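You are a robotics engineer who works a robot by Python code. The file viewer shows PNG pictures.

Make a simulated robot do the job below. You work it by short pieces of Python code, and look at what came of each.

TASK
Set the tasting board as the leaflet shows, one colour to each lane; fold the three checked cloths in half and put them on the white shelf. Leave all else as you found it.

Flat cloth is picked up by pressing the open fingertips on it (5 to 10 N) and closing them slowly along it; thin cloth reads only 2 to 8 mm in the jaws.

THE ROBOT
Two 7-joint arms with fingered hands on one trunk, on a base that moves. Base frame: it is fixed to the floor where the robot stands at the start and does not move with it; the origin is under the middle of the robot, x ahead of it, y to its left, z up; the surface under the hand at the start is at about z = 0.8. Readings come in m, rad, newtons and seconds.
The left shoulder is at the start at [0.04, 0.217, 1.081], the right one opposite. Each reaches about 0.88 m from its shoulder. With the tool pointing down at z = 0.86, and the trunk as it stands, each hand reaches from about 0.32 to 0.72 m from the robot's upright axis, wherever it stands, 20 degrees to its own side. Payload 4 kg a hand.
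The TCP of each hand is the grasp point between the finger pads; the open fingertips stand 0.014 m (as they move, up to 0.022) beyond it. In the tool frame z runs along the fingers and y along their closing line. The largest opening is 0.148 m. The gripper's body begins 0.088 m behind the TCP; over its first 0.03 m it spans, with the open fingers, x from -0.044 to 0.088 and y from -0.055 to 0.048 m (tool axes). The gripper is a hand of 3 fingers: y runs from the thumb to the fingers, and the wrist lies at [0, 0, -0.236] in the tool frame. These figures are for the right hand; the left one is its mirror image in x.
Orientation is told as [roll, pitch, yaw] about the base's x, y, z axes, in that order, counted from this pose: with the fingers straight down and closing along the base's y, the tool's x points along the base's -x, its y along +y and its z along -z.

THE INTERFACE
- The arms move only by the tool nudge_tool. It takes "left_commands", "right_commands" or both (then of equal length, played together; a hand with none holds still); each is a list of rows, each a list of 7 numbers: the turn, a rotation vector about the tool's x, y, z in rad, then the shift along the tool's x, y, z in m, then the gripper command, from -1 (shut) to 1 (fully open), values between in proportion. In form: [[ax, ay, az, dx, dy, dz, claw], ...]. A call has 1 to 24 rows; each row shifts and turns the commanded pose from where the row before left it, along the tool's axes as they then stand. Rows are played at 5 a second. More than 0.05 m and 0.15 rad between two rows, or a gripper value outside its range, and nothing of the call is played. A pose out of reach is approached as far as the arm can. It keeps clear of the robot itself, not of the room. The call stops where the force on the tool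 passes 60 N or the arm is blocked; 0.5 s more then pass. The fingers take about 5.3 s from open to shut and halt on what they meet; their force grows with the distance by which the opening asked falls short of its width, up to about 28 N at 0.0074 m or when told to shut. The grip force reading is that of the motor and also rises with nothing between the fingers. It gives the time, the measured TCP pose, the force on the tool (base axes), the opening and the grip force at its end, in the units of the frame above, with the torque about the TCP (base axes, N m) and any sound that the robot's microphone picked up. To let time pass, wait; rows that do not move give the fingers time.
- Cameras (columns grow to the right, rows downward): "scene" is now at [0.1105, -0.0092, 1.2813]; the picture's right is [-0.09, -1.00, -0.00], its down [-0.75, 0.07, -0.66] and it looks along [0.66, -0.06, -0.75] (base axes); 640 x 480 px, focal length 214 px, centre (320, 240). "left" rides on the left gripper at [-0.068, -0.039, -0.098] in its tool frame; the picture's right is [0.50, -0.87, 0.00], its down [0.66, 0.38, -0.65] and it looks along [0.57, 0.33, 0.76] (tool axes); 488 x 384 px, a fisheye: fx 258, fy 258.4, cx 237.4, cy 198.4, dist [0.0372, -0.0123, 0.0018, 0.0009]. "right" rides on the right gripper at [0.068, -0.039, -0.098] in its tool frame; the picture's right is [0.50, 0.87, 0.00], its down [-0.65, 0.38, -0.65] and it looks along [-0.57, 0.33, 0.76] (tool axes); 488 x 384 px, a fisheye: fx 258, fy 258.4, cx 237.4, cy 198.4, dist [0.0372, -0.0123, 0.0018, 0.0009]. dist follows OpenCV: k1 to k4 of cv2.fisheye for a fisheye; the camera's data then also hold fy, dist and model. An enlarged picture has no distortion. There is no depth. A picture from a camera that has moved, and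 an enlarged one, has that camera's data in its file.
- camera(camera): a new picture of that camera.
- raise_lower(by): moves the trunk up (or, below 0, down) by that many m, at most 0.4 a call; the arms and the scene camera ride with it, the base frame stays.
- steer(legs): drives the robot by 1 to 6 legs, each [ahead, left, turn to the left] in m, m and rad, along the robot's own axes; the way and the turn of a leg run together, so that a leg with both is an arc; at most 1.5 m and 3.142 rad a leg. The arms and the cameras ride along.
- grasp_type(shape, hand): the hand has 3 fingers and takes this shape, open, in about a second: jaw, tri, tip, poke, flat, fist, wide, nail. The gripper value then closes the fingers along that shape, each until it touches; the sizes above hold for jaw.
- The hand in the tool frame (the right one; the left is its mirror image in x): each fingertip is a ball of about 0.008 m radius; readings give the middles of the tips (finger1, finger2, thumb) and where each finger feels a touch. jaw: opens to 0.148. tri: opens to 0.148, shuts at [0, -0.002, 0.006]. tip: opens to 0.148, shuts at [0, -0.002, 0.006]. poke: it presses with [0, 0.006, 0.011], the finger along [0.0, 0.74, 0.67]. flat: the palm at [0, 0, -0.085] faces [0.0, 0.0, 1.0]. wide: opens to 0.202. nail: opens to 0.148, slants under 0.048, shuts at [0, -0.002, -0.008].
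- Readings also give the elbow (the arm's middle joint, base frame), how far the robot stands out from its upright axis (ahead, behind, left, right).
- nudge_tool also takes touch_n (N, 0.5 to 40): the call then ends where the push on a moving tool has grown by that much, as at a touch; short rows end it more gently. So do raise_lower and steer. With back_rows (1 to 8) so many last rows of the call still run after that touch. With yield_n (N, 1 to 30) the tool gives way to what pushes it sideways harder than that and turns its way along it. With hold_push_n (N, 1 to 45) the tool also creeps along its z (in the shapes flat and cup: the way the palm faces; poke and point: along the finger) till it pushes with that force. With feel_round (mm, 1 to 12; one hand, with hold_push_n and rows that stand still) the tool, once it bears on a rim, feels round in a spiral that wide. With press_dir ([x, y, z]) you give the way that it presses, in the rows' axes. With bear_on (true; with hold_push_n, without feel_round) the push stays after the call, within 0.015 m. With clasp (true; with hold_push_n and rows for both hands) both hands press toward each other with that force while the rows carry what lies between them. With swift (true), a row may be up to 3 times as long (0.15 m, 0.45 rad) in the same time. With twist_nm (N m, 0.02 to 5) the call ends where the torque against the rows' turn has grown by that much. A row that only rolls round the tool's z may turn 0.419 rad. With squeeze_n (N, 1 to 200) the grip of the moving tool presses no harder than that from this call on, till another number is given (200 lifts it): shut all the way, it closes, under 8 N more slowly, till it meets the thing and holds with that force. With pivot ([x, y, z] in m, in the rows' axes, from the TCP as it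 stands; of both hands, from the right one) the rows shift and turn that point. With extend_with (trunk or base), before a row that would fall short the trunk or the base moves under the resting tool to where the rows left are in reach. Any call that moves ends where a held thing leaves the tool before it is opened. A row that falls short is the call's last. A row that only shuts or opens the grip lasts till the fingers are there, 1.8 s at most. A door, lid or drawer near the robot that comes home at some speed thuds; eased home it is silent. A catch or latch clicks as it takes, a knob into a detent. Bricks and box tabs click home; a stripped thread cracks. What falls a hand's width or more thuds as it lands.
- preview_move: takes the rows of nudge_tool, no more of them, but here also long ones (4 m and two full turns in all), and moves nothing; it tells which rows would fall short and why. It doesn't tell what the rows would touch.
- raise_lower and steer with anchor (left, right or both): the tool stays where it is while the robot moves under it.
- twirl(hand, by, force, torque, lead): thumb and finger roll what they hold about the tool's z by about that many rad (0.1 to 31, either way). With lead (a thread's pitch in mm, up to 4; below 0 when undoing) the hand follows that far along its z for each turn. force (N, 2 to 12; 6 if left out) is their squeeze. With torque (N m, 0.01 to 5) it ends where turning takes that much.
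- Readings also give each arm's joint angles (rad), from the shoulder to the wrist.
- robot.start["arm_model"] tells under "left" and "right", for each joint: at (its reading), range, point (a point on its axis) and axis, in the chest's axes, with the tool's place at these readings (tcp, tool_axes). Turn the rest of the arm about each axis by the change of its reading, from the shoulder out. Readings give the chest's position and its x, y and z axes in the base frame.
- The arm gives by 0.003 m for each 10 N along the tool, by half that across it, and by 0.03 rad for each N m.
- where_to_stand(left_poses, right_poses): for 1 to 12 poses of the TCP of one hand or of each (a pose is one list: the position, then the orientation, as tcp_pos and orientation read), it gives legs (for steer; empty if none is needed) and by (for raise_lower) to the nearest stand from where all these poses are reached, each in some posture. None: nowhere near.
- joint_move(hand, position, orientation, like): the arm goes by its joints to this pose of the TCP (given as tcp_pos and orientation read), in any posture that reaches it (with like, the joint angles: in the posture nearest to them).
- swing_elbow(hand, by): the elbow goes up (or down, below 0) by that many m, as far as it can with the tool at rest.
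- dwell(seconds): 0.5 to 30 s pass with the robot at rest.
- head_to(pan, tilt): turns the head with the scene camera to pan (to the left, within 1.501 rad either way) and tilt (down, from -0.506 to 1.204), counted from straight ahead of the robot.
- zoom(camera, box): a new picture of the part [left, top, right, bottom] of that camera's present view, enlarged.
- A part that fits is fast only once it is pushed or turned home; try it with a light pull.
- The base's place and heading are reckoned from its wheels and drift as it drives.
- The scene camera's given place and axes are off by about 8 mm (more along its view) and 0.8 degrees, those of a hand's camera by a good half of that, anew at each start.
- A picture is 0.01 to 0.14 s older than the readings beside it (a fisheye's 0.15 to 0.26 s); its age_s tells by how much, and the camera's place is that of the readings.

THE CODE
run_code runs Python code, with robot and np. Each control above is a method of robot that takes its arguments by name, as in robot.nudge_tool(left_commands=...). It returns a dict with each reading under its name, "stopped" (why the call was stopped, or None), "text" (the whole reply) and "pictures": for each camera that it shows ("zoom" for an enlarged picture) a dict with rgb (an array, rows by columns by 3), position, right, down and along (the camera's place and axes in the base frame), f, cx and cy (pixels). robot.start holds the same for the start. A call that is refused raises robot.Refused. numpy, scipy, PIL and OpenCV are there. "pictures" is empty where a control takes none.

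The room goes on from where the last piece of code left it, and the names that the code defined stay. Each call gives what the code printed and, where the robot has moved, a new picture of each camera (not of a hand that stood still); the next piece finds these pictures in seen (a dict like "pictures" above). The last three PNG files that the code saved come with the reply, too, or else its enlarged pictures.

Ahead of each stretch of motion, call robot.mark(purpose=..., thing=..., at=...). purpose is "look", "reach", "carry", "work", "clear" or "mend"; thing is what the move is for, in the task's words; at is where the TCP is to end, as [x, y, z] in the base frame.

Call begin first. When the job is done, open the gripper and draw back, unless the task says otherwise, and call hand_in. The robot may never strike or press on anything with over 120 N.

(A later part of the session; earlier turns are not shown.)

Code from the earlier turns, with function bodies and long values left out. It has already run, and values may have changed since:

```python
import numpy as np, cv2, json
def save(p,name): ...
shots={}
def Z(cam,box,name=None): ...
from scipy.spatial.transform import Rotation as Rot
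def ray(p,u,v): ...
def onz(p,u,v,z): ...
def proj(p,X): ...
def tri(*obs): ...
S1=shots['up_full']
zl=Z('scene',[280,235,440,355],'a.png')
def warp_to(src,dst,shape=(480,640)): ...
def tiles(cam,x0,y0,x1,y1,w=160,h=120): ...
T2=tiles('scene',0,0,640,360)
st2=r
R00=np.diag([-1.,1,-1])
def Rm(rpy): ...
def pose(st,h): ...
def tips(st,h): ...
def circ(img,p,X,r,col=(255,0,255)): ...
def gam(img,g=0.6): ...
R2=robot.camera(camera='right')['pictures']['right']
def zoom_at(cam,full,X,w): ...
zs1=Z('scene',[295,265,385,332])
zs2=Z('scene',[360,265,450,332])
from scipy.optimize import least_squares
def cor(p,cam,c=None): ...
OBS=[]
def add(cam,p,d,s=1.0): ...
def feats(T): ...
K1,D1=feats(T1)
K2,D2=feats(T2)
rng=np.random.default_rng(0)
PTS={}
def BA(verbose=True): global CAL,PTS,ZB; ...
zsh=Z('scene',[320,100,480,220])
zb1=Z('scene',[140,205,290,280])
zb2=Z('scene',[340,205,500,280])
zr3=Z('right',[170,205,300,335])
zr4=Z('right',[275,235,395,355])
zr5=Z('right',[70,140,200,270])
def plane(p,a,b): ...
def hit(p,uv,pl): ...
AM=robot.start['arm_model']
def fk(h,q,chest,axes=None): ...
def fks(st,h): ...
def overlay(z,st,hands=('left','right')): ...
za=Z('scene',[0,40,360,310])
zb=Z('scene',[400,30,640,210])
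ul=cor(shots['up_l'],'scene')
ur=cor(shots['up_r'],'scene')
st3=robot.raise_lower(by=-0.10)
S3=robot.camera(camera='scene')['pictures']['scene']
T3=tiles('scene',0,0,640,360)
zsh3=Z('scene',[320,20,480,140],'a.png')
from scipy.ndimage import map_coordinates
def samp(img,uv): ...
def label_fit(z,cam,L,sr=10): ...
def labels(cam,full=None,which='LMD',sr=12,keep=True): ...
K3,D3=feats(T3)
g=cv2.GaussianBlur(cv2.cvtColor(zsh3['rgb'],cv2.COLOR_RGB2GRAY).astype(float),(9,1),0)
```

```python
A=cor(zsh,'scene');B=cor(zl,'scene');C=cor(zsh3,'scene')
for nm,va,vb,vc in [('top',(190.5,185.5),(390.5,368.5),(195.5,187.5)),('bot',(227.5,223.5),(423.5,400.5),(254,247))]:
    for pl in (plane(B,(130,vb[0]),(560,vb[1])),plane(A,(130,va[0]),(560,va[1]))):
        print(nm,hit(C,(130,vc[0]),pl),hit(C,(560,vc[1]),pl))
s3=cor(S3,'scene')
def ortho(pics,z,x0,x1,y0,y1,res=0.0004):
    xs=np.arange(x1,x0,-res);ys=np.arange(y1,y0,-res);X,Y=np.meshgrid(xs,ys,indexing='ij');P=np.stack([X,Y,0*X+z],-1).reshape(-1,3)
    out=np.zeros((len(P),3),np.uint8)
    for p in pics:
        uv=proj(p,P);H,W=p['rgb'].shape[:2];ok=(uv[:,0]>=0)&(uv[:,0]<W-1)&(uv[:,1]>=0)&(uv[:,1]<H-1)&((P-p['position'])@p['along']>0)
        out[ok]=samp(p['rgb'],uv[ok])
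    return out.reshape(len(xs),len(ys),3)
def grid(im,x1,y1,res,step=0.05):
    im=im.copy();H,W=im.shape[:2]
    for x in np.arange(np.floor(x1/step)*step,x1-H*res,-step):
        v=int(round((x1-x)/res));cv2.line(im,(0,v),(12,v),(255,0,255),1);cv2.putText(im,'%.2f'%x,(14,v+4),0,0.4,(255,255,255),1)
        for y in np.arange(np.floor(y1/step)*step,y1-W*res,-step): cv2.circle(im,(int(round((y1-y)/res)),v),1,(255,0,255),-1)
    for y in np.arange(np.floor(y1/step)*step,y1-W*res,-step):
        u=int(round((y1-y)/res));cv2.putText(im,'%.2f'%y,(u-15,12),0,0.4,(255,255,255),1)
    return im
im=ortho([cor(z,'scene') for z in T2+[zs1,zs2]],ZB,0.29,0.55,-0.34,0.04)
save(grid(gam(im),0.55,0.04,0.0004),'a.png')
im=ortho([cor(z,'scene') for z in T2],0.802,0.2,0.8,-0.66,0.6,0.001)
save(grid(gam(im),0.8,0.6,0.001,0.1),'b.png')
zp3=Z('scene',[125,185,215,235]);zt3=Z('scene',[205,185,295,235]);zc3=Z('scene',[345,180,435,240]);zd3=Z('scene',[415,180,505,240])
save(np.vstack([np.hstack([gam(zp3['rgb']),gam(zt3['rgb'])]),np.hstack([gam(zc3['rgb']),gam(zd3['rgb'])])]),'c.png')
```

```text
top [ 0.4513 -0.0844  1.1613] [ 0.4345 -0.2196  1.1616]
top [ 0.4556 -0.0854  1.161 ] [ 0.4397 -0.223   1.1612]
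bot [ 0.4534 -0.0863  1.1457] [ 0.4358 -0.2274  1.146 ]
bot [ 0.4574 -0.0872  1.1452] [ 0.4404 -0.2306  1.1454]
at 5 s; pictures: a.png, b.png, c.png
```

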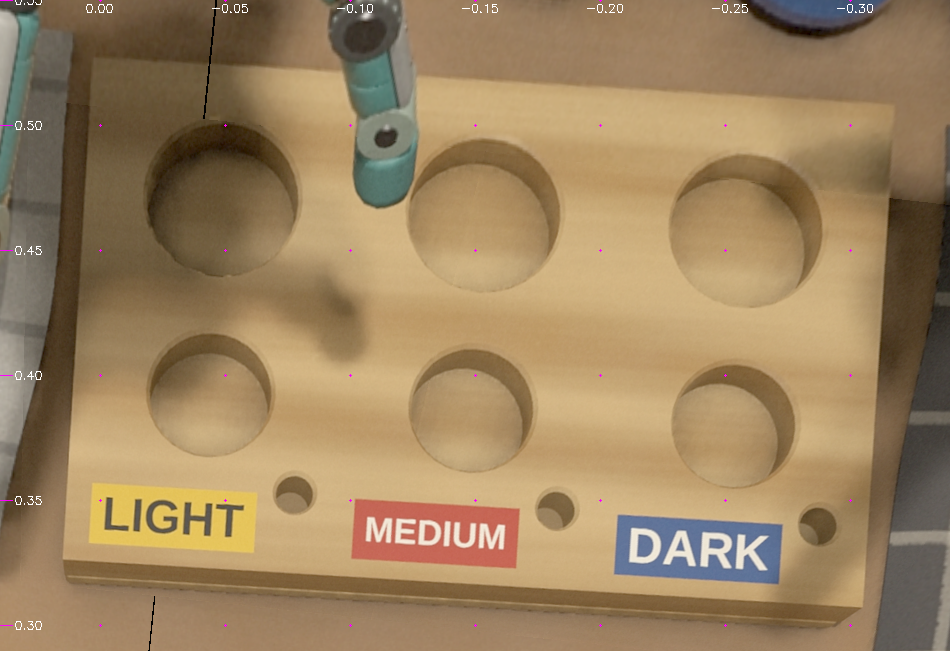

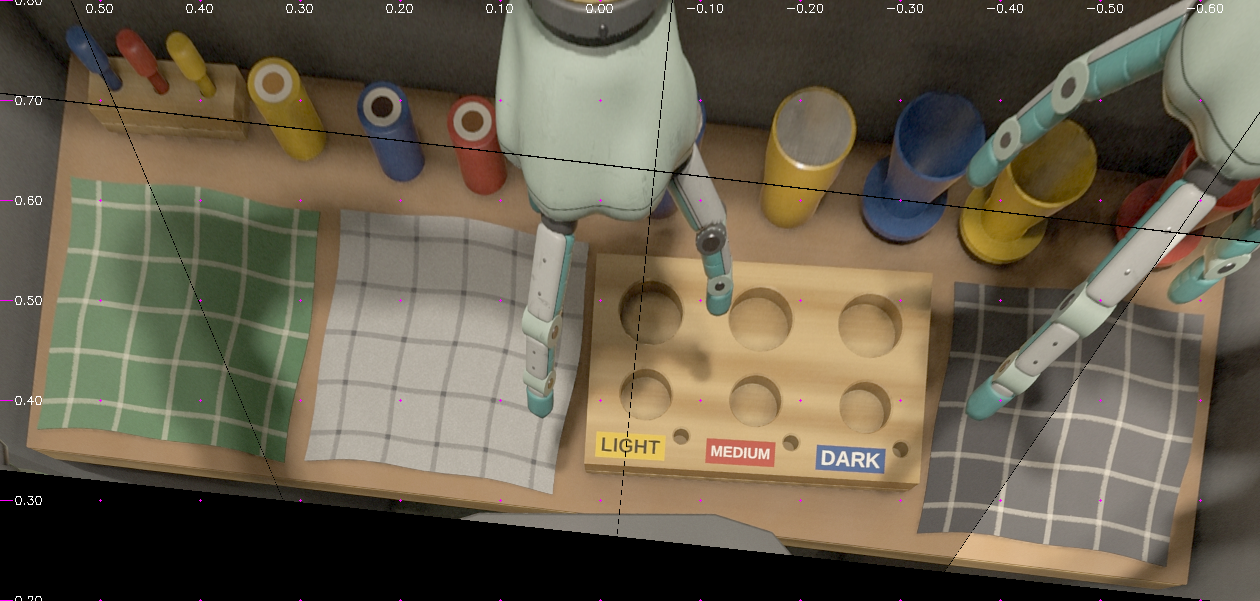

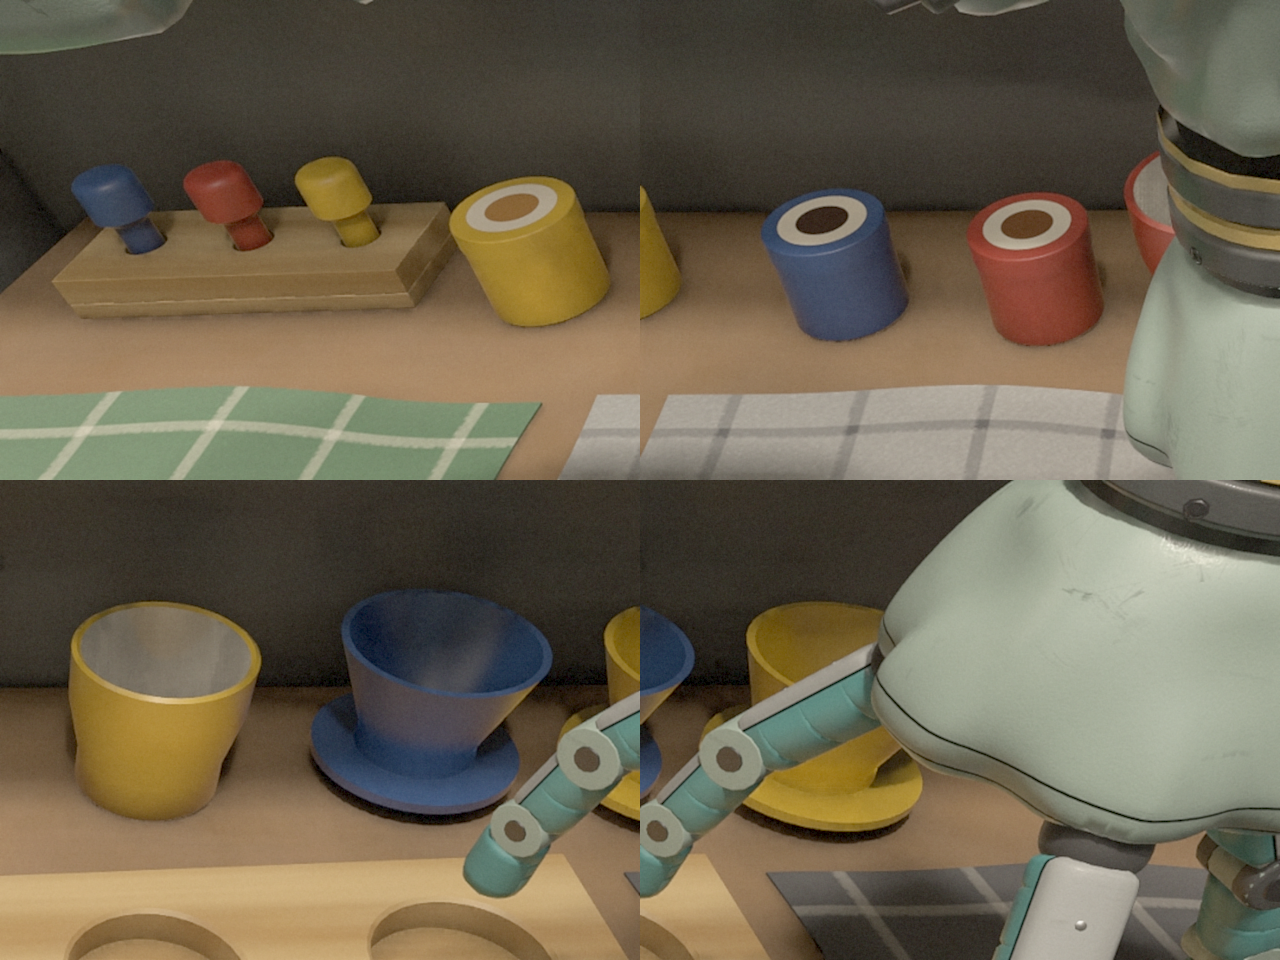

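```python
from scipy.optimize import minimize
def ring(c,r,n=72,ax=None):
    t=np.linspace(0,2*np.pi,n,endpoint=False);ax=np.array([0,0,1.]) if ax is None else ax
    a=np.cross([0,1.,0],ax);a/=np.linalg.norm(a);b=np.cross(ax,a)
    return np.array(c)+r*(np.outer(np.cos(t),a)+np.outer(np.sin(t),b))
def gradmaps(p,sig):
    im=cv2.GaussianBlur(np.sqrt(p['rgb'].astype(np.float32)/255),(0,0),sig)
    return cv2.Sobel(im,cv2.CV_32F,1,0)*sig/8,cv2.Sobel(im,cv2.CV_32F,0,1)*sig/8
def ringscore(p,G,X):
    uv=proj(p,X);t=np.roll(uv,-1,0)-np.roll(uv,1,0);n=np.stack([-t[:,1],t[:,0]],1);n/=np.linalg.norm(n,axis=1)[:,None]+1e-9
    m=uv.astype(np.float32)[None]
    gx=cv2.remap(G[0],m[...,0],m[...,1],cv2.INTER_LINEAR)[0];gy=cv2.remap(G[1],m[...,0],m[...,1],cv2.INTER_LINEAR)[0]
    g=np.linalg.norm(gx*n[:,:1]+gy*n[:,1:],axis=1)
    return np.mean(g/(g+0.04))
def fitrings(pics,model,x0,steps,sigs=(4,2,1.2)):
    x=np.array(x0,float);steps=np.array(steps,float)
    for sg in sigs:
        Gs=[gradmaps(p,sg) for p in pics]
        f=lambda d:-sum(ringscore(p,G,X) for X in model(x+d*steps) for p,G in zip(pics,Gs))
        n=len(x);r=minimize(f,np.zeros(n),method='Nelder-Mead',options=dict(initial_simplex=np.vstack([np.zeros(n),np.eye(n)*sg/4]),xatol=0.01,fatol=1e-5))
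        x=x+r.x*steps
    return x,-r.fun/len(pics)/len(model(x))
def draw(p,rings,col=(255,0,255),g=0.6,crop=None):
    im=gam(p['rgb'],g).copy();al=[]
    for X in rings:
        uv=proj(p,X);al.append(uv)
        for q in uv: cv2.circle(im,(int(q[0]*16),int(q[1]*16)),12,col,-1,cv2.LINE_AA,4)
    if crop:
        al=np.vstack(al);m=(al.max(0)+al.min(0))/2;w=np.ptp(al,axis=0).max()*1.5
        M=np.array([[crop/w,0,crop/2-m[0]*crop/w],[0,crop/w,crop/2-m[1]*crop/w]]);im=cv2.warpAffine(im,M,(crop,crop),flags=cv2.INTER_CUBIC)
    return im
b1=cor(zb1,'scene');b2=cor(zb2,'scene');r3=cor(zr3,'right');r4=cor(zr4,'right');r5=cor(zr5,'right')
c3=cor(zc3,'scene');t3=cor(zt3,'scene');p3=cor(zp3,'scene');d3=cor(zd3,'scene')
two=lambda x:[ring(x[:3],x[3]),ring(x[:3],x[4])]
X0=tri((b2,95,183),(r3,172,200),(c3,165,172))[0]
xc,sc=fitrings([b2,r3,c3],two,[*X0,0.0335,0.031],[.002]*3+[.001]*2,sigs=(2,1.2));print('cup',X0,xc,sc)
X0=tri((b2,236,179),(r5,315,342),(c3,446,163))[0]
xd,sc=fitrings([b2,r5,c3],two,[*X0,0.035,0.0325],[.002]*3+[.001]*2,sigs=(2,1.2));print('drip',X0,xd,sc)
X0=tri((b1,427,203),(r4,270,254),(t3,181,220))[0]
xt,sc=fitrings([b1,r4,t3],two,[*X0,0.0165,0.0095],[.002]*3+[.001]*2,sigs=(2,1.2));print('tin',X0,xt,sc)
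# heights of the lower edges along the fitted axes
def rz(p,uv,c):
    o,d=ray(p,*uv);e=np.array(c[:2])-o[:2];dh=d[:2]/np.linalg.norm(d[:2]);s=e@dh
    return round(abs(e[0]*dh[1]-e[1]*dh[0]),4),round(o[2]+d[2]*s/np.linalg.norm(d[:2]),4)
print('cup profile',[rz(c3,(u,v-480),xc) for u,v in [(70,680),(73,715),(77,745),(76,775),(258,680),(243,725),(222,762),(217,785)]])
print('cup front foot',[np.linalg.norm(onz(c3,150,821-480,z)[:2]-xc[:2]) for z in (0.8,0.803)])
print('drip profile',[rz(c3,(u,v-480),xd) for u,v in [(343,645),(356,725),(356,745),(545,680),(478,745),(476,760),(310,740),(519,757)]])
print('tin profile',[rz(t3,(u-640,v),xt) for u,v in [(763,240),(793,315),(884,205),(907,290)]])
ims=[[draw(p,two(xc),crop=320) for p in (b2,r3,c3)]+[draw(t3,two(xt),crop=320)],[draw(p,two(xd),crop=320) for p in (b2,r5,c3)]+[draw(b1,two(xt),crop=320)]]
save(np.vstack([np.hstack(r) for r in ims]),'a.png')
print('peg b',tri((b1,79,179),(p3,103,182)),'r',tri((b1,138,177),(p3,216,176)),'y',tri((b1,198,174),(p3,327,172)))
print('holes',tri((b1,95,210),(p3,145,243)),tri((b1,153,208),(p3,252,239)),tri((b1,212,206),(p3,360,235)))
```

```text
cup [ 0.5992 -0.1879  0.8621] [ 0.5961 -0.1884  0.8652  0.0344  0.0343] 0.6214188210532205
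drip [ 0.5916 -0.2975  0.8623] [ 0.5898 -0.2978  0.8648  0.0375  0.0375] 0.4749136696795195
tin [0.6389 0.1975 0.8464] [0.6407 0.1984 0.8452 0.0173 0.01  ] 0.8098360623788903
cup profile [(np.float64(0.0368), np.float64(0.8486)), (np.float64(0.034), np.float64(0.832)), (np.float64(0.0309), np.float64(0.8174)), (np.float64(0.0298), np.float64(0.8022)), (np.float64(0.0346), np.float64(0.8591)), (np.float64(0.0326), np.float64(0.8377)), (np.float64(0.0275), np.float64(0.8184)), (np.float64(0.0274), np.float64(0.8068))]
cup front foot [np.float64(0.022858042502345518), np.float64(0.026705348435254996)]
drip profile [(np.float64(0.0384), np.float64(0.8556)), (np.float64(0.0256), np.float64(0.8196)), (np.float64(0.0236), np.float64(0.81)), (np.float64(0.0371), np.float64(0.859)), (np.float64(0.0218), np.float64(0.8231)), (np.float64(0.0229), np.float64(0.816)), (np.float64(0.042), np.float64(0.8086)), (np.float64(0.0378), np.float64(0.823))]
tin profile [(np.float64(0.0233), np.float64(0.8438)), (np.float64(0.023), np.float64(0.8064)), (np.float64(0.0244), np.float64(0.8455)), (np.float64(0.0229), np.float64(0.8033))]
peg b (array([0.6872, 0.4608, 0.8552]), [0.0015, 0.0015]) r (array([0.6826, 0.4148, 0.8569]), [0.0007, 0.0007]) y (array([0.6832, 0.3725, 0.8551]), [0.0008, 0.0008])
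holes (array([0.6904, 0.4651, 0.8227]), [0.0, 0.0]) (array([0.6862, 0.4196, 0.8236]), [0.0, 0.0]) (array([0.6812, 0.3731, 0.8252]), [0.0, 0.0])
at 5 s; pictures: a.png
```

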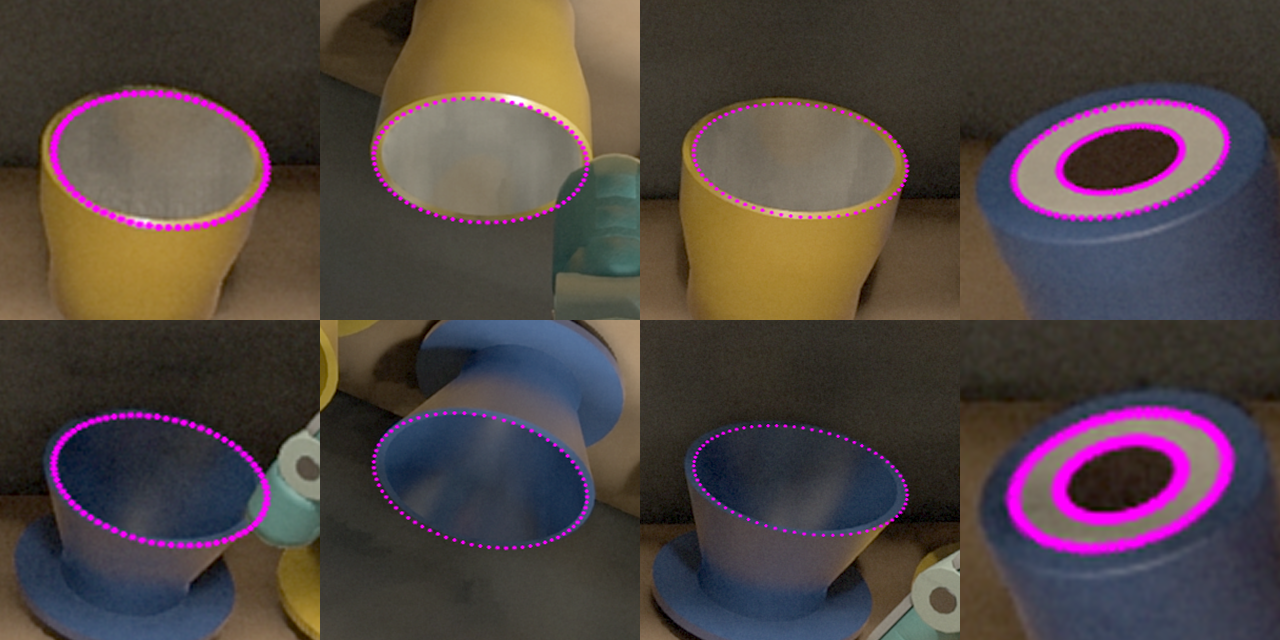

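```python
def multifit(pics,model,x0,steps,n=12,sigs=(1.5,1.0),spread=1.0):
    steps=np.array(steps,float);Gs={sg:[gradmaps(p,sg) for p in pics] for sg in sigs};best=None;d=len(x0)
    for k in range(n):
        x=np.array(x0,float)+(rng.normal(size=d)*steps*spread if k else 0)
        for sg in sigs:
            f=lambda e:-sum(ringscore(p,G,X) for X in model(x+e*steps) for p,G in zip(pics,Gs[sg]))
            r=minimize(f,np.zeros(d),method='Nelder-Mead',options=dict(initial_simplex=np.vstack([np.zeros(d),np.eye(d)*0.4]),xatol=0.02,fatol=1e-4))
            x=x+r.x*steps
        sc=-r.fun/len(pics)/len(model(x))
        if best is None or sc>best[1]:best=(x,sc)
    return best
for w in (0.002,0.0025,0.003):
    m=lambda x:[ring(x[:3],x[3]),ring(x[:3],x[3]-w)]
    print(w,multifit([b2,r3,c3],m,[0.598,-0.188,0.8635,0.036],[.0015]*3+[.0005]),multifit([b2,r5,c3],m,[0.591,-0.2975,0.8635,0.039],[.0015]*3+[.0005]))
w=0.0025;m=lambda x:[ring(x[:3],x[3]),ring(x[:3],x[3]-w)]
xc=multifit([b2,r3,c3],m,[0.598,-0.188,0.8635,0.036],[.0015]*3+[.0005])[0];xd=multifit([b2,r5,c3],m,[0.591,-0.2975,0.8635,0.039],[.0015]*3+[.0005])[0]
fl=lambda x:[ring([xd[0],xd[1],x[0]],x[1]),ring([xd[0],xd[1],x[0]-0.003],x[1])]
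xf,sc=multifit([b2,r5,c3],fl,[0.81,0.04],[.002,.001]);print('flange',xf,sc)
ims=[[draw(p,m(xc),crop=400) for p in (b2,r3,c3)],[draw(p,m(xd)+fl(xf),crop=400) for p in (b2,r5,c3)]]
save(np.vstack([np.hstack(r) for r in ims]),'a.png')
print('cup profile',np.array([rz(c3,(u,v-480),xc) for u,v in [(70,680),(73,715),(77,745),(76,775),(258,680),(243,725),(222,762),(217,785)]]))
print('drip profile',np.array([rz(c3,(u,v-480),xd) for u,v in [(343,645),(356,725),(356,745),(545,680),(478,745),(476,760)]]))
HOLE={'c':[(0.471,-0.049),(0.4644,-0.1544),(0.4584,-0.2586)],'t':[(0.3922,-0.0442),(0.3864,-0.1492),(0.380,-0.2542)],'p':[(0.3526,-0.078),(0.346,-0.1828),(0.3396,-0.2872)]}
zh=Z('right',[190,70,330,260]);zh2=Z('left',[225,35,395,175]);h1=cor(zh,'right');h2=cor(zh2,'left')
out=[]
for p,k,i,r0 in ((h1,'t',2,0.0258),(h1,'p',2,0.0088),(h2,'t',0,0.0258),(h2,'p',0,0.0088)):
    mh=lambda x:[ring([x[0],x[1],ZB],x[2]),ring([x[0],x[1],ZB-x[3]],x[2]-x[3])]
    x,sc=multifit([p],mh,[*HOLE[k][i],r0,0.0016],[.0007,.0007,.0003,.0001],n=8);print(k,i,x,sc);out.append(draw(p,mh(x)+[ring([x[0],x[1],ZB-0.014],x[2]-x[3])],crop=320))
save(np.hstack(out),'b.png')
```

```text
0.002 (array([ 0.5995, -0.1877,  0.8636,  0.0357]), np.float64(0.5312238937863033)) (array([ 0.5919, -0.2968,  0.8646,  0.0387]), np.float64(0.39200233264606094))
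0.0025 (array([ 0.5998, -0.1878,  0.8635,  0.036 ]), np.float64(0.5498085490154422)) (array([ 0.5921, -0.2969,  0.8644,  0.0389]), np.float64(0.4144324935464905))
0.003 (array([ 0.6002, -0.1879,  0.8633,  0.0362]), np.float64(0.5589169408251711)) (array([ 0.5918, -0.2967,  0.8646,  0.0392]), np.float64(0.4260492077119004))
flange [0.8113 0.0414] 0.4026344169035823
cup profile [[0.0351 0.8464]
 [0.0323 0.8297]
 [0.0292 0.815 ]
 [0.0281 0.7997]
 [0.0367 0.8571]
 [0.0347 0.8355]
 [0.0296 0.8162]
 [0.0295 0.8045]]
drip profile [[0.0366 0.8546]
 [0.0237 0.8186]
 [0.0216 0.8089]
 [0.0392 0.8582]
 [0.0238 0.8222]
 [0.025  0.8152]]
t 2 [ 0.3802 -0.2544  0.0258  0.0016] 0.5249091819186391
p 2 [ 0.3402 -0.2879  0.0089  0.0015] 0.5728724933042645
t 0 [ 0.3932 -0.0438  0.0259  0.0015] 0.48601577094823223
p 0 [ 0.3531 -0.0776  0.0089  0.0015] 0.6821877708043019
at 5 s; pictures: a.png, b.png
```

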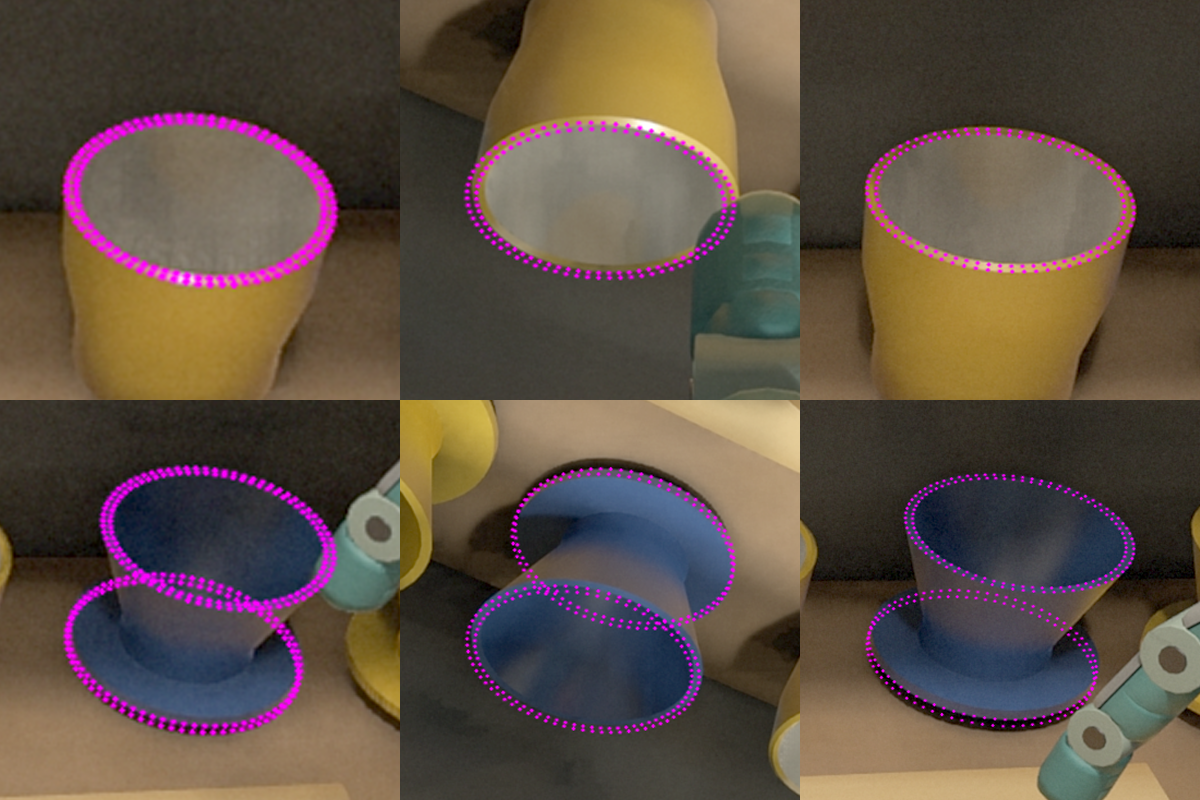

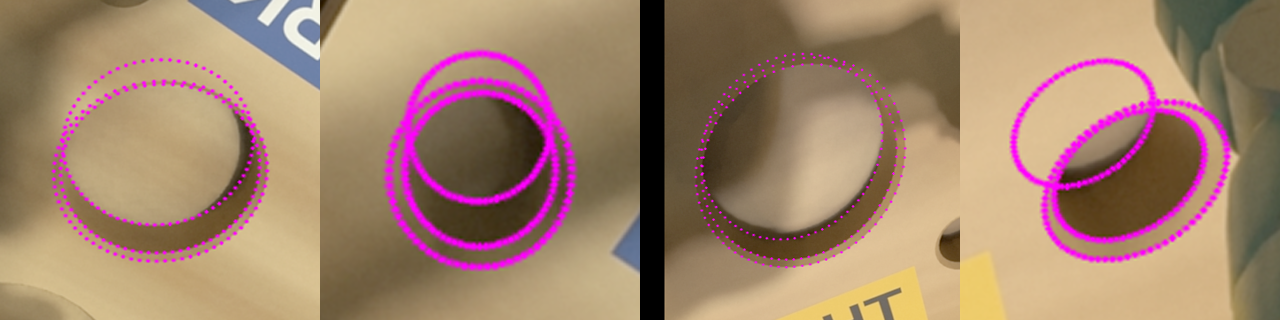

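```python
from scipy.spatial.transform import Slerp
from scipy.interpolate import PchipInterpolator
ZT=0.801;TY=-0.112
TF=np.array([np.cos(TY),np.sin(TY),0]);TL=np.array([-np.sin(TY),np.cos(TY),0])
SH0=TF@[0.455,-0.086,0];WALL=TF@[0.7224,0.268,0]
print('shelf edge',SH0,'wall',WALL)
d2r=np.pi/180
def RT(az,th,phi=0):
    # tool tilted by th toward azimuth az; phi=0: thumb on the far side
    return Rot.from_euler('z',az*d2r).as_matrix()@Rot.from_euler('y',-th*d2r).as_matrix()@Rot.from_euler('z',(90+phi)*d2r).as_matrix()@R00
def rpy(R): return Rot.from_matrix(R@R00).as_euler('xyz')
def G(rho): return float(np.clip((rho-0.008)*2/0.148*2-1,-1,1))
ST=st3;GC={'left':1.0,'right':1.0}
def path(h,wps,v=0.03,w=0.11,n=None,start=None,ease=True):
    # wps: (pos,R,grip); smooth curve through them, eased at both ends
    p0,R0_=start[:2] if start else pose(ST,h);g0=start[2] if start else GC[h]
    P=[p0]+[np.array(a[0],float) for a in wps];Rs=[R0_];Gs=[g0]
    for a in wps:
        Rs.append(Rs[-1] if len(a)<2 or a[1] is None else a[1]);Gs.append(Gs[-1] if len(a)<3 or a[2] is None else a[2])
    c=[max(np.linalg.norm(P[i+1]-P[i])/v,Rot.from_matrix(Rs[i].T@Rs[i+1]).magnitude()/w,abs(Gs[i+1]-Gs[i])/0.085,1e-3) for i in range(len(wps))]
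    s=np.r_[0,np.cumsum(c)];n=n or max(1,int(np.ceil(s[-1]+(2 if ease and s[-1]>1.5 else 0))))
    k=np.arange(n)+0.5;sp=np.minimum(1,np.minimum(k/2,(n-k)/2.5)) if ease else np.ones(n)
    u=np.minimum(np.cumsum(sp)/sp.sum()*s[-1],s[-1])
    Pp=PchipInterpolator(s,np.array(P))(u);Rr=Slerp(s,Rot.from_matrix(Rs))(u).as_matrix();Gg=np.interp(u,s,Gs)
    return [(p0,R0_,g0)]+list(zip(Pp,Rr,Gg))
def rows(T):
    return [[*map(float,Rot.from_matrix(a[1].T@b[1]).as_rotvec()),*map(float,a[1].T@(b[0]-a[0])),float(np.clip(b[2],-1,1))] for a,b in zip(T,T[1:])]
def iksim(h,T,st=None):
    st=st or ST;q=np.array(st[h+'_joint angles']);ch=np.array(st['chest position']);ax=st['chest axes'];out=[]
    off=pose(st,h)[0]-fk(h,q,ch,ax)[2];lim=np.array(AM[h]['range'])
    for p,R,g in T:
        for _ in range(8):
            P,A,t,Rt=fk(h,q,ch,ax);e=np.r_[p-off-t,0.3*Rot.from_matrix(R@Rt.T).as_rotvec()]
            J=np.vstack([np.cross(A,t-P).T,0.3*A.T]);q=np.clip(q+J.T@np.linalg.solve(J@J.T+1e-5*np.eye(6),e),lim[:,0],lim[:,1])
        out.append((q.copy(),fk(h,q,ch,ax)[0]+off,np.linalg.norm(e)))
    return out
OBJ={'cy':[0.600,-0.188,ZT],'cb':[0.610,-0.055,ZT],'cr':[0.622,0.040,ZT],'db':[0.592,-0.297,ZT],'dy':[0.572,-0.395,ZT],'dr':[0.565,-0.545,ZT],
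 'tr':[0.627,0.115,ZT],'tb':[0.6407,0.1984,ZT],'ty':[0.661,0.297,ZT],'py':[0.682,0.373,0.810],'pr':[0.686,0.419,0.810],'pb':[0.690,0.465,0.810]}
PROF={'c':[(0,.029),(.017,.029),(.033,.0335),(.046,.035),(.0625,.036)],'d':[(0,.03),(.009,.03),(.0091,.0414),(.0125,.0414),(.0126,.023),(.02,.023),(.0635,.039)],
 't':[(0,.0233),(.0445,.0233)],'p':[(0,.0064),(.026,.0064),(.0261,.011),(.046,.011)]}
def dens(k):
    P=np.array(PROF[k]);P=np.vstack([[P[0,0],0],P,[P[-1,0],0]]);return np.vstack([np.linspace(a,b,max(2,int(np.linalg.norm(b-a)/.001))) for a,b in zip(P,P[1:])])
DENS={k:dens(k) for k in PROF}
def dobj(X,name,c=None):
    c=np.array(OBJ[name] if c is None else c);k=name[0];z=X[:,2]-c[2];r=np.hypot(*(X[:,:2]-c[:2]).T);D=DENS[k]
    d=np.hypot(z[:,None]-D[:,0],r[:,None]-D[:,1]).min(1);P=np.array(PROF[k])
    return np.where((z>0)&(z<P[-1,0])&(r<np.interp(z,P[:,0],P[:,1])),-d,d)
def dbox(X,c,ax,hs):
    q=abs((X-c)@np.array(ax).T)-hs;return np.linalg.norm(np.maximum(q,0),axis=1)+np.minimum(q.max(1),0)
BY=-0.0606;BF=np.array([np.cos(BY),np.sin(BY),0]);BL=np.array([-np.sin(BY),np.cos(BY),0]);EZ=np.array([0,0,1.])
def denv(X):
    return {'shelf':dbox(X,TF*(SH0+.15)+EZ*1.1535,[TF,TL,EZ],[.15,.62,.0095]),'wall':WALL-X@TF,'table':dbox(X,TF*(WALL-.21)+EZ*(ZT-.02),[TF,TL,EZ],[.21,.6,.02]),
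      'board':dbox(X,np.array([0.4168,-0.152,0.8125]),[BF,BL,EZ],[.1,.161,.0115]),'holder':dbox(X,np.array([0.686,0.419,0.8125]),[TF,TL,EZ],[.028,.075,.0115]),
      'leaflet':dbox(X,np.array([0.55,-0.25,1.32]),[TF,TL,EZ],[.1,.2,.16])}
def hand_spheres(h,rho):
    m=1 if h=='right' else -1;S=[];nm=[]
    for i,d in enumerate([np.array([.866*m,.5,0]),np.array([-.866*m,.5,0]),np.array([0,-1.,0])]):
        a=np.array([rho,-0.012]);b=np.array([0.036,-0.083]);L=np.linalg.norm(a-b);l1,l2=0.053,0.033
        x=min((l1*l1-l2*l2+L*L)/(2*L),l1);u=(a-b)/L;k=b+u*x+np.array([u[1],-u[0]])*np.sqrt(max(l1*l1-x*x,0))
        for (r_,z_),rad in [((rho,0.006),.008),((rho,0.001),.008),((rho,-0.004),.0085),(a,.0095),((a+k)/2,.0105),(k,.012),(k*.67+b*.33,.012),(k*.33+b*.67,.012),((.036,-.098),.017)]:
            S.append([*(d*r_+[0,0,z_]),rad]);nm.append('f%d'%i)
    for c,rad,n_ in [((0,0,-.118),.04,'palm'),((0,0,-.16),.035,'neck'),((0,0,-.195),.04,'neck'),((0,0,-.236),.054,'wrist'),((.075*m,-.043,-.106),.022,'cam'),((.065*m,-.037,-.135),.018,'cam')]:
        S.append([*c,rad]);nm.append(n_)
    return np.array(S),nm
def check(h,T,held=None,skip=(),rho=None,show=0.02,st=None,arm=True):
    sim=iksim(h,T,st) if arm else None;res={}
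    for i,(p,R,g) in enumerate(T):
        S,nm=hand_spheres(h,rho or (g+1)/2*0.074+0.008);X=p+S[:,:3]@R.T;rad=S[:,3]
        if arm:
            P=sim[i][1];F=np.linspace(P[3],P[5],8)[:-1];X=np.vstack([X,F]);rad=np.r_[rad,.07,.058,.05,.045,.04,.04,.045];nm=nm+['elbow']+['fore']*6
        if held:
            name,c,ax=held;Y=np.vstack([ring(c+ax*z,r,16,ax) for z,r in PROF[name[0]]]);X=np.vstack([X,p+Y@R.T]);rad=np.r_[rad,np.zeros(len(Y))];nm=nm+['held']*len(Y)
        D=denv(X);D.update({k:dobj(X,k) for k in OBJ if not(held and k==held[0])})
        for k,d in D.items():
            if k in skip: continue
            d=d-rad;j=np.argmin(d)
            if k not in res or d[j]<res[k][0]:res[k]=(round(float(d[j]),4),nm[j],i)
    print(h,len(T)-1,'rows',{k:v for k,v in res.items() if v[0]<show or k=='shelf'})
    if arm: print('  q end',sim[-1][0],'elbow',sim[-1][1][3],'ikerr',round(max(s[2] for s in sim),4),'q5-7 max',np.abs([s[0][4:] for s in sim]).max(0))
    return res
def grasp_geom(kind,th,over=0.007):
    # TCP (forward, up) from the foot of the axis, and rho, with all three fingers touching
    R=RT(0,th);Pz=np.array(PROF[kind]);rim=np.array([Pz[-1,1],0,Pz[-1,0]])
    def f(x):
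        p=np.array([x[0],0,x[1]]);o=[]
        for d in (np.array([0,-1.,0]),np.array([.866,.5,0])):
            X=p+(d*x[2]+np.outer(np.linspace(.006,-.012,19),EZ))@R.T;o.append(dobj(X,kind,[0,0,0]).min()-0.008)
        return o+[0.006-(rim-p)@R[:,2]-over]
    x=least_squares(f,[0,Pz[-1,0]-.015,Pz[-1,1]+.008],x_scale=.001,diff_step=None).x
    return x,x[1]-.006*np.cos(th*d2r)-x[2]/2*np.sin(th*d2r)
for k,th in (('c',30),('c',27),('d',30),('t',20),('t',16),('p',30)): print(k,th,grasp_geom(k,th))
gc=grasp_geom('c',30)[0]
def gpose(name,gg,az,th,phi=0,c=None):
    c=np.array(OBJ[name] if c is None else c);return c+gg[0]*np.array([np.cos(az*d2r),np.sin(az*d2r),0])+gg[1]*EZ,RT(az,th,phi)
pg,Rg=gpose('cy',gc,5,30)
TR_=path('right',[([0.46,-0.235,0.885],RT(-22,22),G(.066)),(pg+[-0.025,-0.002,0.024],Rg,G(.056))],w=0.12)
TL_=path('left',[([0.385,0.05,0.885],RT(0,4,-96),None),([0.44,0.28,0.89],RT(-6,18,-120),G(.05))],n=len(TR_)-1)
check('right',TR_);check('left',TL_)
print(robot.preview_move(left_commands=rows(TL_),right_commands=rows(TR_))['text'])
```

```text
shelf edge 0.461761097208397 wall 0.6879205556167707
c 30 (array([0.0047, 0.0433, 0.0448]), np.float64(0.026863981970330596))
c 27 (array([0.0037, 0.0449, 0.0447]), np.float64(0.029444835844781046))
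d 30 (array([0.009 , 0.045 , 0.0432]), np.float64(0.02903489490228544))
t 20 (array([0.0003, 0.0351, 0.0328]), np.float64(0.023811205142001256))
t 16 (array([0.0001, 0.0368, 0.0324]), np.float64(0.026572807284607772))
p 30 (array([0.0003, 0.0387, 0.0209]), np.float64(0.028252027038554166))
right 17 rows {'shelf': (0.0082, 'wrist', 14), 'cy': (0.0196, 'f2', 17), 'db': (0.0197, 'f0', 17)}
  q end [ 1.7303  0.7393 -1.484   1.8972 -2.4039  1.7665  0.5321] elbow [ 0.3295 -0.4416  1.027 ] ikerr 0.0 q5-7 max [2.413  2.5097 1.8482]
left 17 rows {'shelf': (0.0436, 'wrist', 2), 'board': (0.0133, 'f2', 0)}
  q end [ 2.1305  1.0686 -1.7816  2.1836 -2.0109  1.7852 -1.6514] elbow [0.218  0.5212 1.0807] ikerr 0.0 q5-7 max [2.0109 1.8853 1.6514]
every row is in reach
left fingertips at the last pose, as now bent (base frame): [[0.518, 0.272, 0.91], [0.409, 0.355, 0.872], [0.394, 0.214, 0.872]]
right fingertips at the last pose, as now bent (base frame): [[0.552, -0.263, 0.843], [0.54, -0.121, 0.843], [0.652, -0.183, 0.905]]
at 5 s; pictures: scene
```

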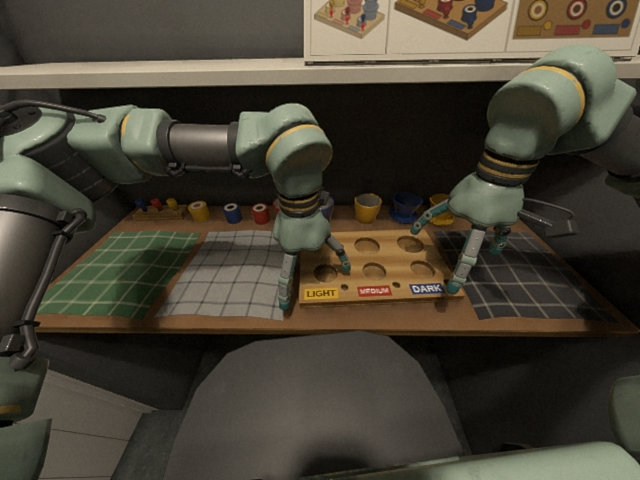

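```python
def brief(r,hs=('left','right')):
    print('t',r['t'],'stopped',r['stopped'])
    for h in hs:
        print(' ',h,r[h+'_tcp_pos'],r[h+'_orientation'],'F',r[h+'_contact_force'],'w',r[h+'_width'],'gf',r[h+'_gripper_force'],'elb',r[h+'_elbow'],'q',r[h+'_joint angles'])
    known=('t:','left_tcp','left_ori','left_cont','left_wri','left_wid','left_grip','left_shape','left_fingertips','left_joint','left_elb','right_tcp','right_ori','right_cont','right_wri','right_wid','right_grip','right_shape','right_fingertips','right_joint','right_elb','trunk','robot x','stands','chest','head')
    for l in r['text'].split('\n'):
        if l and not l.startswith(known): print('  >',l)
def go(L=None,R=None,**kw):
    global ST
    Ts={h:T for h,T in (('left',L),('right',R)) if T}
    rw={h:rows(T) for h,T in Ts.items()};n=len(next(iter(rw.values())))
    for i in range(0,n,24):
        r=robot.nudge_tool(**{h+'_commands':v[i:i+24] for h,v in rw.items()},**kw);ST=r
        if r['stopped']: break
    for h,T in Ts.items():
        GC[h]=float(T[-1][2]);p,Rr=pose(r,h)
        print(h,'err mm',np.round((p-T[-1][0])*1000,1),'rot',np.round(Rot.from_matrix(Rr@T[-1][1].T).as_rotvec(),3))
    brief(r,list(Ts));return r
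TR_=path('right',[([0.43,-0.245,0.888],RT(-35,19),G(.068)),([0.51,-0.205,0.872],Rg,G(.056))],w=0.12)
TL_=path('left',[([0.385,0.05,0.885],RT(0,4,-96),None),([0.44,0.28,0.89],RT(-6,18,-120),G(.05))],n=len(TR_)-1)
check('right',TR_);check('left',TL_)
robot.mark(purpose='reach',thing='yellow cup',at=pg.tolist())
r=go(TL_,TR_)
print(r['right_fingertips'],r['left_fingertips'],r['chest position'])
```

```text
right 17 rows {'shelf': (0.0222, 'wrist', 2)}
  q end [ 1.7704  0.8601 -1.4748  2.1669 -2.3986  1.8432  0.639 ] elbow [ 0.2987 -0.4749  1.0329] ikerr 0.0 q5-7 max [2.4022 2.5097 1.8482]
left 17 rows {'shelf': (0.0436, 'wrist', 2), 'board': (0.0133, 'f2', 0)}
  q end [ 2.1305  1.0686 -1.7816  2.1836 -2.0109  1.7852 -1.6514] elbow [0.218  0.5212 1.0807] ikerr 0.0 q5-7 max [2.0109 1.8853 1.6514]
left err mm [-1.3  0.8  0.5] rot [0.002 0.001 0.002]
right err mm [-1.4  0.8  0.3] rot [-0.004 -0.002 -0.005]
t 9.4 stopped None
  left [0.4387, 0.2808, 0.8905] [0.162, -0.269, -0.649] F [0.0, 0.6, -0.1] w 0.0842 gf 0.0 elb [0.215, 0.522, 1.084] q [2.131, 1.066, -1.778, 2.189, -2.014, 1.789, -1.646]
  right [0.5086, -0.2042, 0.8723] [-0.525, 0.004, 1.653] F [0.4, 1.5, -0.6] w 0.0979 gf 0.0 elb [0.295, -0.474, 1.037] q [1.777, 0.86, -1.484, 2.176, -2.407, 1.845, 0.651]
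  > left joints allow a turn about the tool's z of: [1.396, -5.236]
  > right joints allow a turn about the tool's z of: [2.793, -4.014]
[[0.0487, 0.0274, 0.006], [-0.0484, 0.0285, 0.0062], [0.0003, -0.0565, 0.0059]] [[-0.0428, 0.0253, 0.0067], [0.0432, 0.0251, 0.0054], [-0.0004, -0.0503, 0.0058]] [0.0037, 0.0003, 0.9806]
at 9 s; pictures: scene, right, left
```

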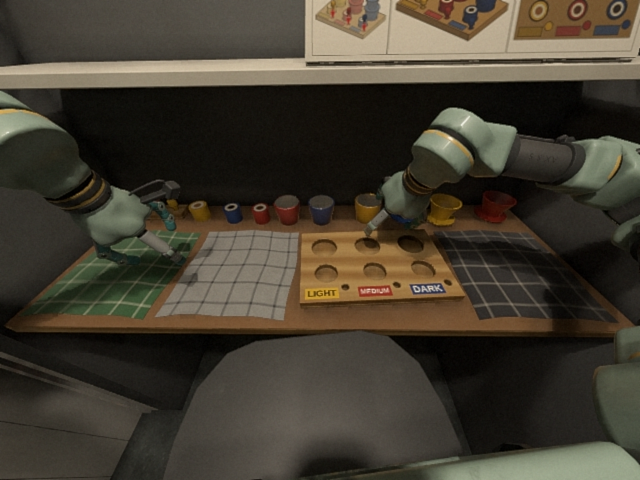

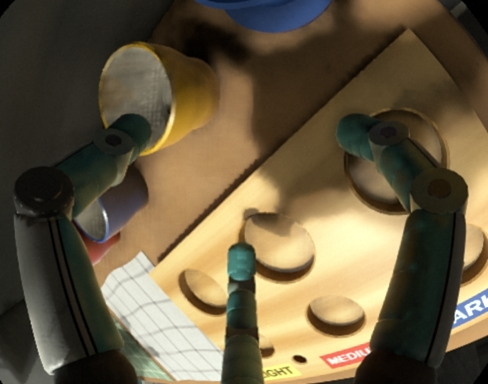

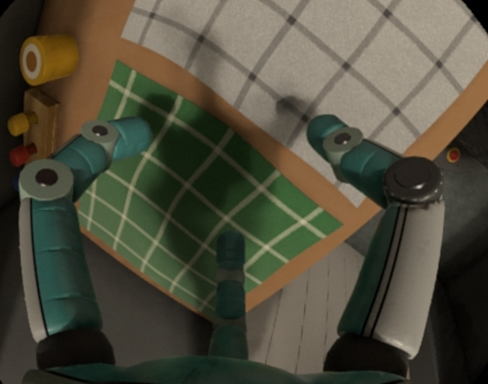

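```python
st4=ST
S4=robot.camera(camera='scene')['pictures']['scene'];R4=robot.camera(camera='right')['pictures']['right'];L4=robot.camera(camera='left')['pictures']['left']
T4=tiles('scene',0,170,640,350,120,90)
z=Z('scene',[70,160,230,280]);c=cor(z,'scene');im=gam(z['rgb']).copy()
for X in tips(ST,'left'): circ(im,c,X,0.008)
z2=Z('scene',[340,100,520,250]);c2=cor(z2,'scene');im2=gam(z2['rgb']).copy()
for X in tips(ST,'right'): circ(im2,c2,X,0.008)
circ(im2,c2,ST['right_tcp_pos']-0.236*pose(ST,'right')[1][:,2],0.054)
save(np.hstack([im,im2]),'a.png')
def totool(p,cam,st):
    q=cor(p,cam);P,R=pose(st,cam)
    q['position']=R.T@(q['position']-P)
    for k in ('right','down','along'): q[k]=R.T@q[k]
    return q
def fingerplane(q,uv,d,side):
    n=np.cross(d,EZ);n*=np.sign(n@q['position']);X=hit(q,uv,(n,side));return np.round([X@d,X[2]],4)
for nm,p,cam,st,pts,d in [('open R thumb',R2,'right',st2,[(50,189),(69,121)],np.array([0,-1.,0])),('R thumb',R4,'right',st4,[(43,191),(114,140)],np.array([0,-1.,0])),('R f1',R4,'right',st4,[(440,189),(388,132)],np.array([.866,.5,0])),
    ('L thumb',L4,'left',st4,[(414,179),(343,139)],np.array([0,-1.,0])),('L f1',L4,'left',st4,[(45,178),(100,132)],np.array([-.866,.5,0]))]:
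    q=totool(p,cam,st);print(nm,[fingerplane(q,uv,d,0.010) for uv in pts])
out=[]
for cam,p in (('right',R4),('left',L4)):
    im=cv2.resize(gam(p['rgb']),None,fx=1,fy=1)
    for X in tips(ST,cam): circ(im,cor(p,cam),X,0.008)
    out.append(cv2.resize(im,None,fx=1.5,fy=1.5,interpolation=cv2.INTER_CUBIC))
save(np.hstack(out),'b.png')
```

```text
open R thumb [array([ 0.0663, -0.0495]), array([ 0.0783, -0.018 ])]
R thumb [array([ 0.0656, -0.0518]), array([ 0.0574, -0.0185])]
R f1 [array([ 0.0668, -0.0511]), array([ 0.0661, -0.0187])]
L thumb [array([ 0.0654, -0.0513]), array([ 0.0542, -0.0204])]
L f1 [array([ 0.0648, -0.0494]), array([ 0.0604, -0.0179])]
at 9 s; pictures: a.png, b.png
```

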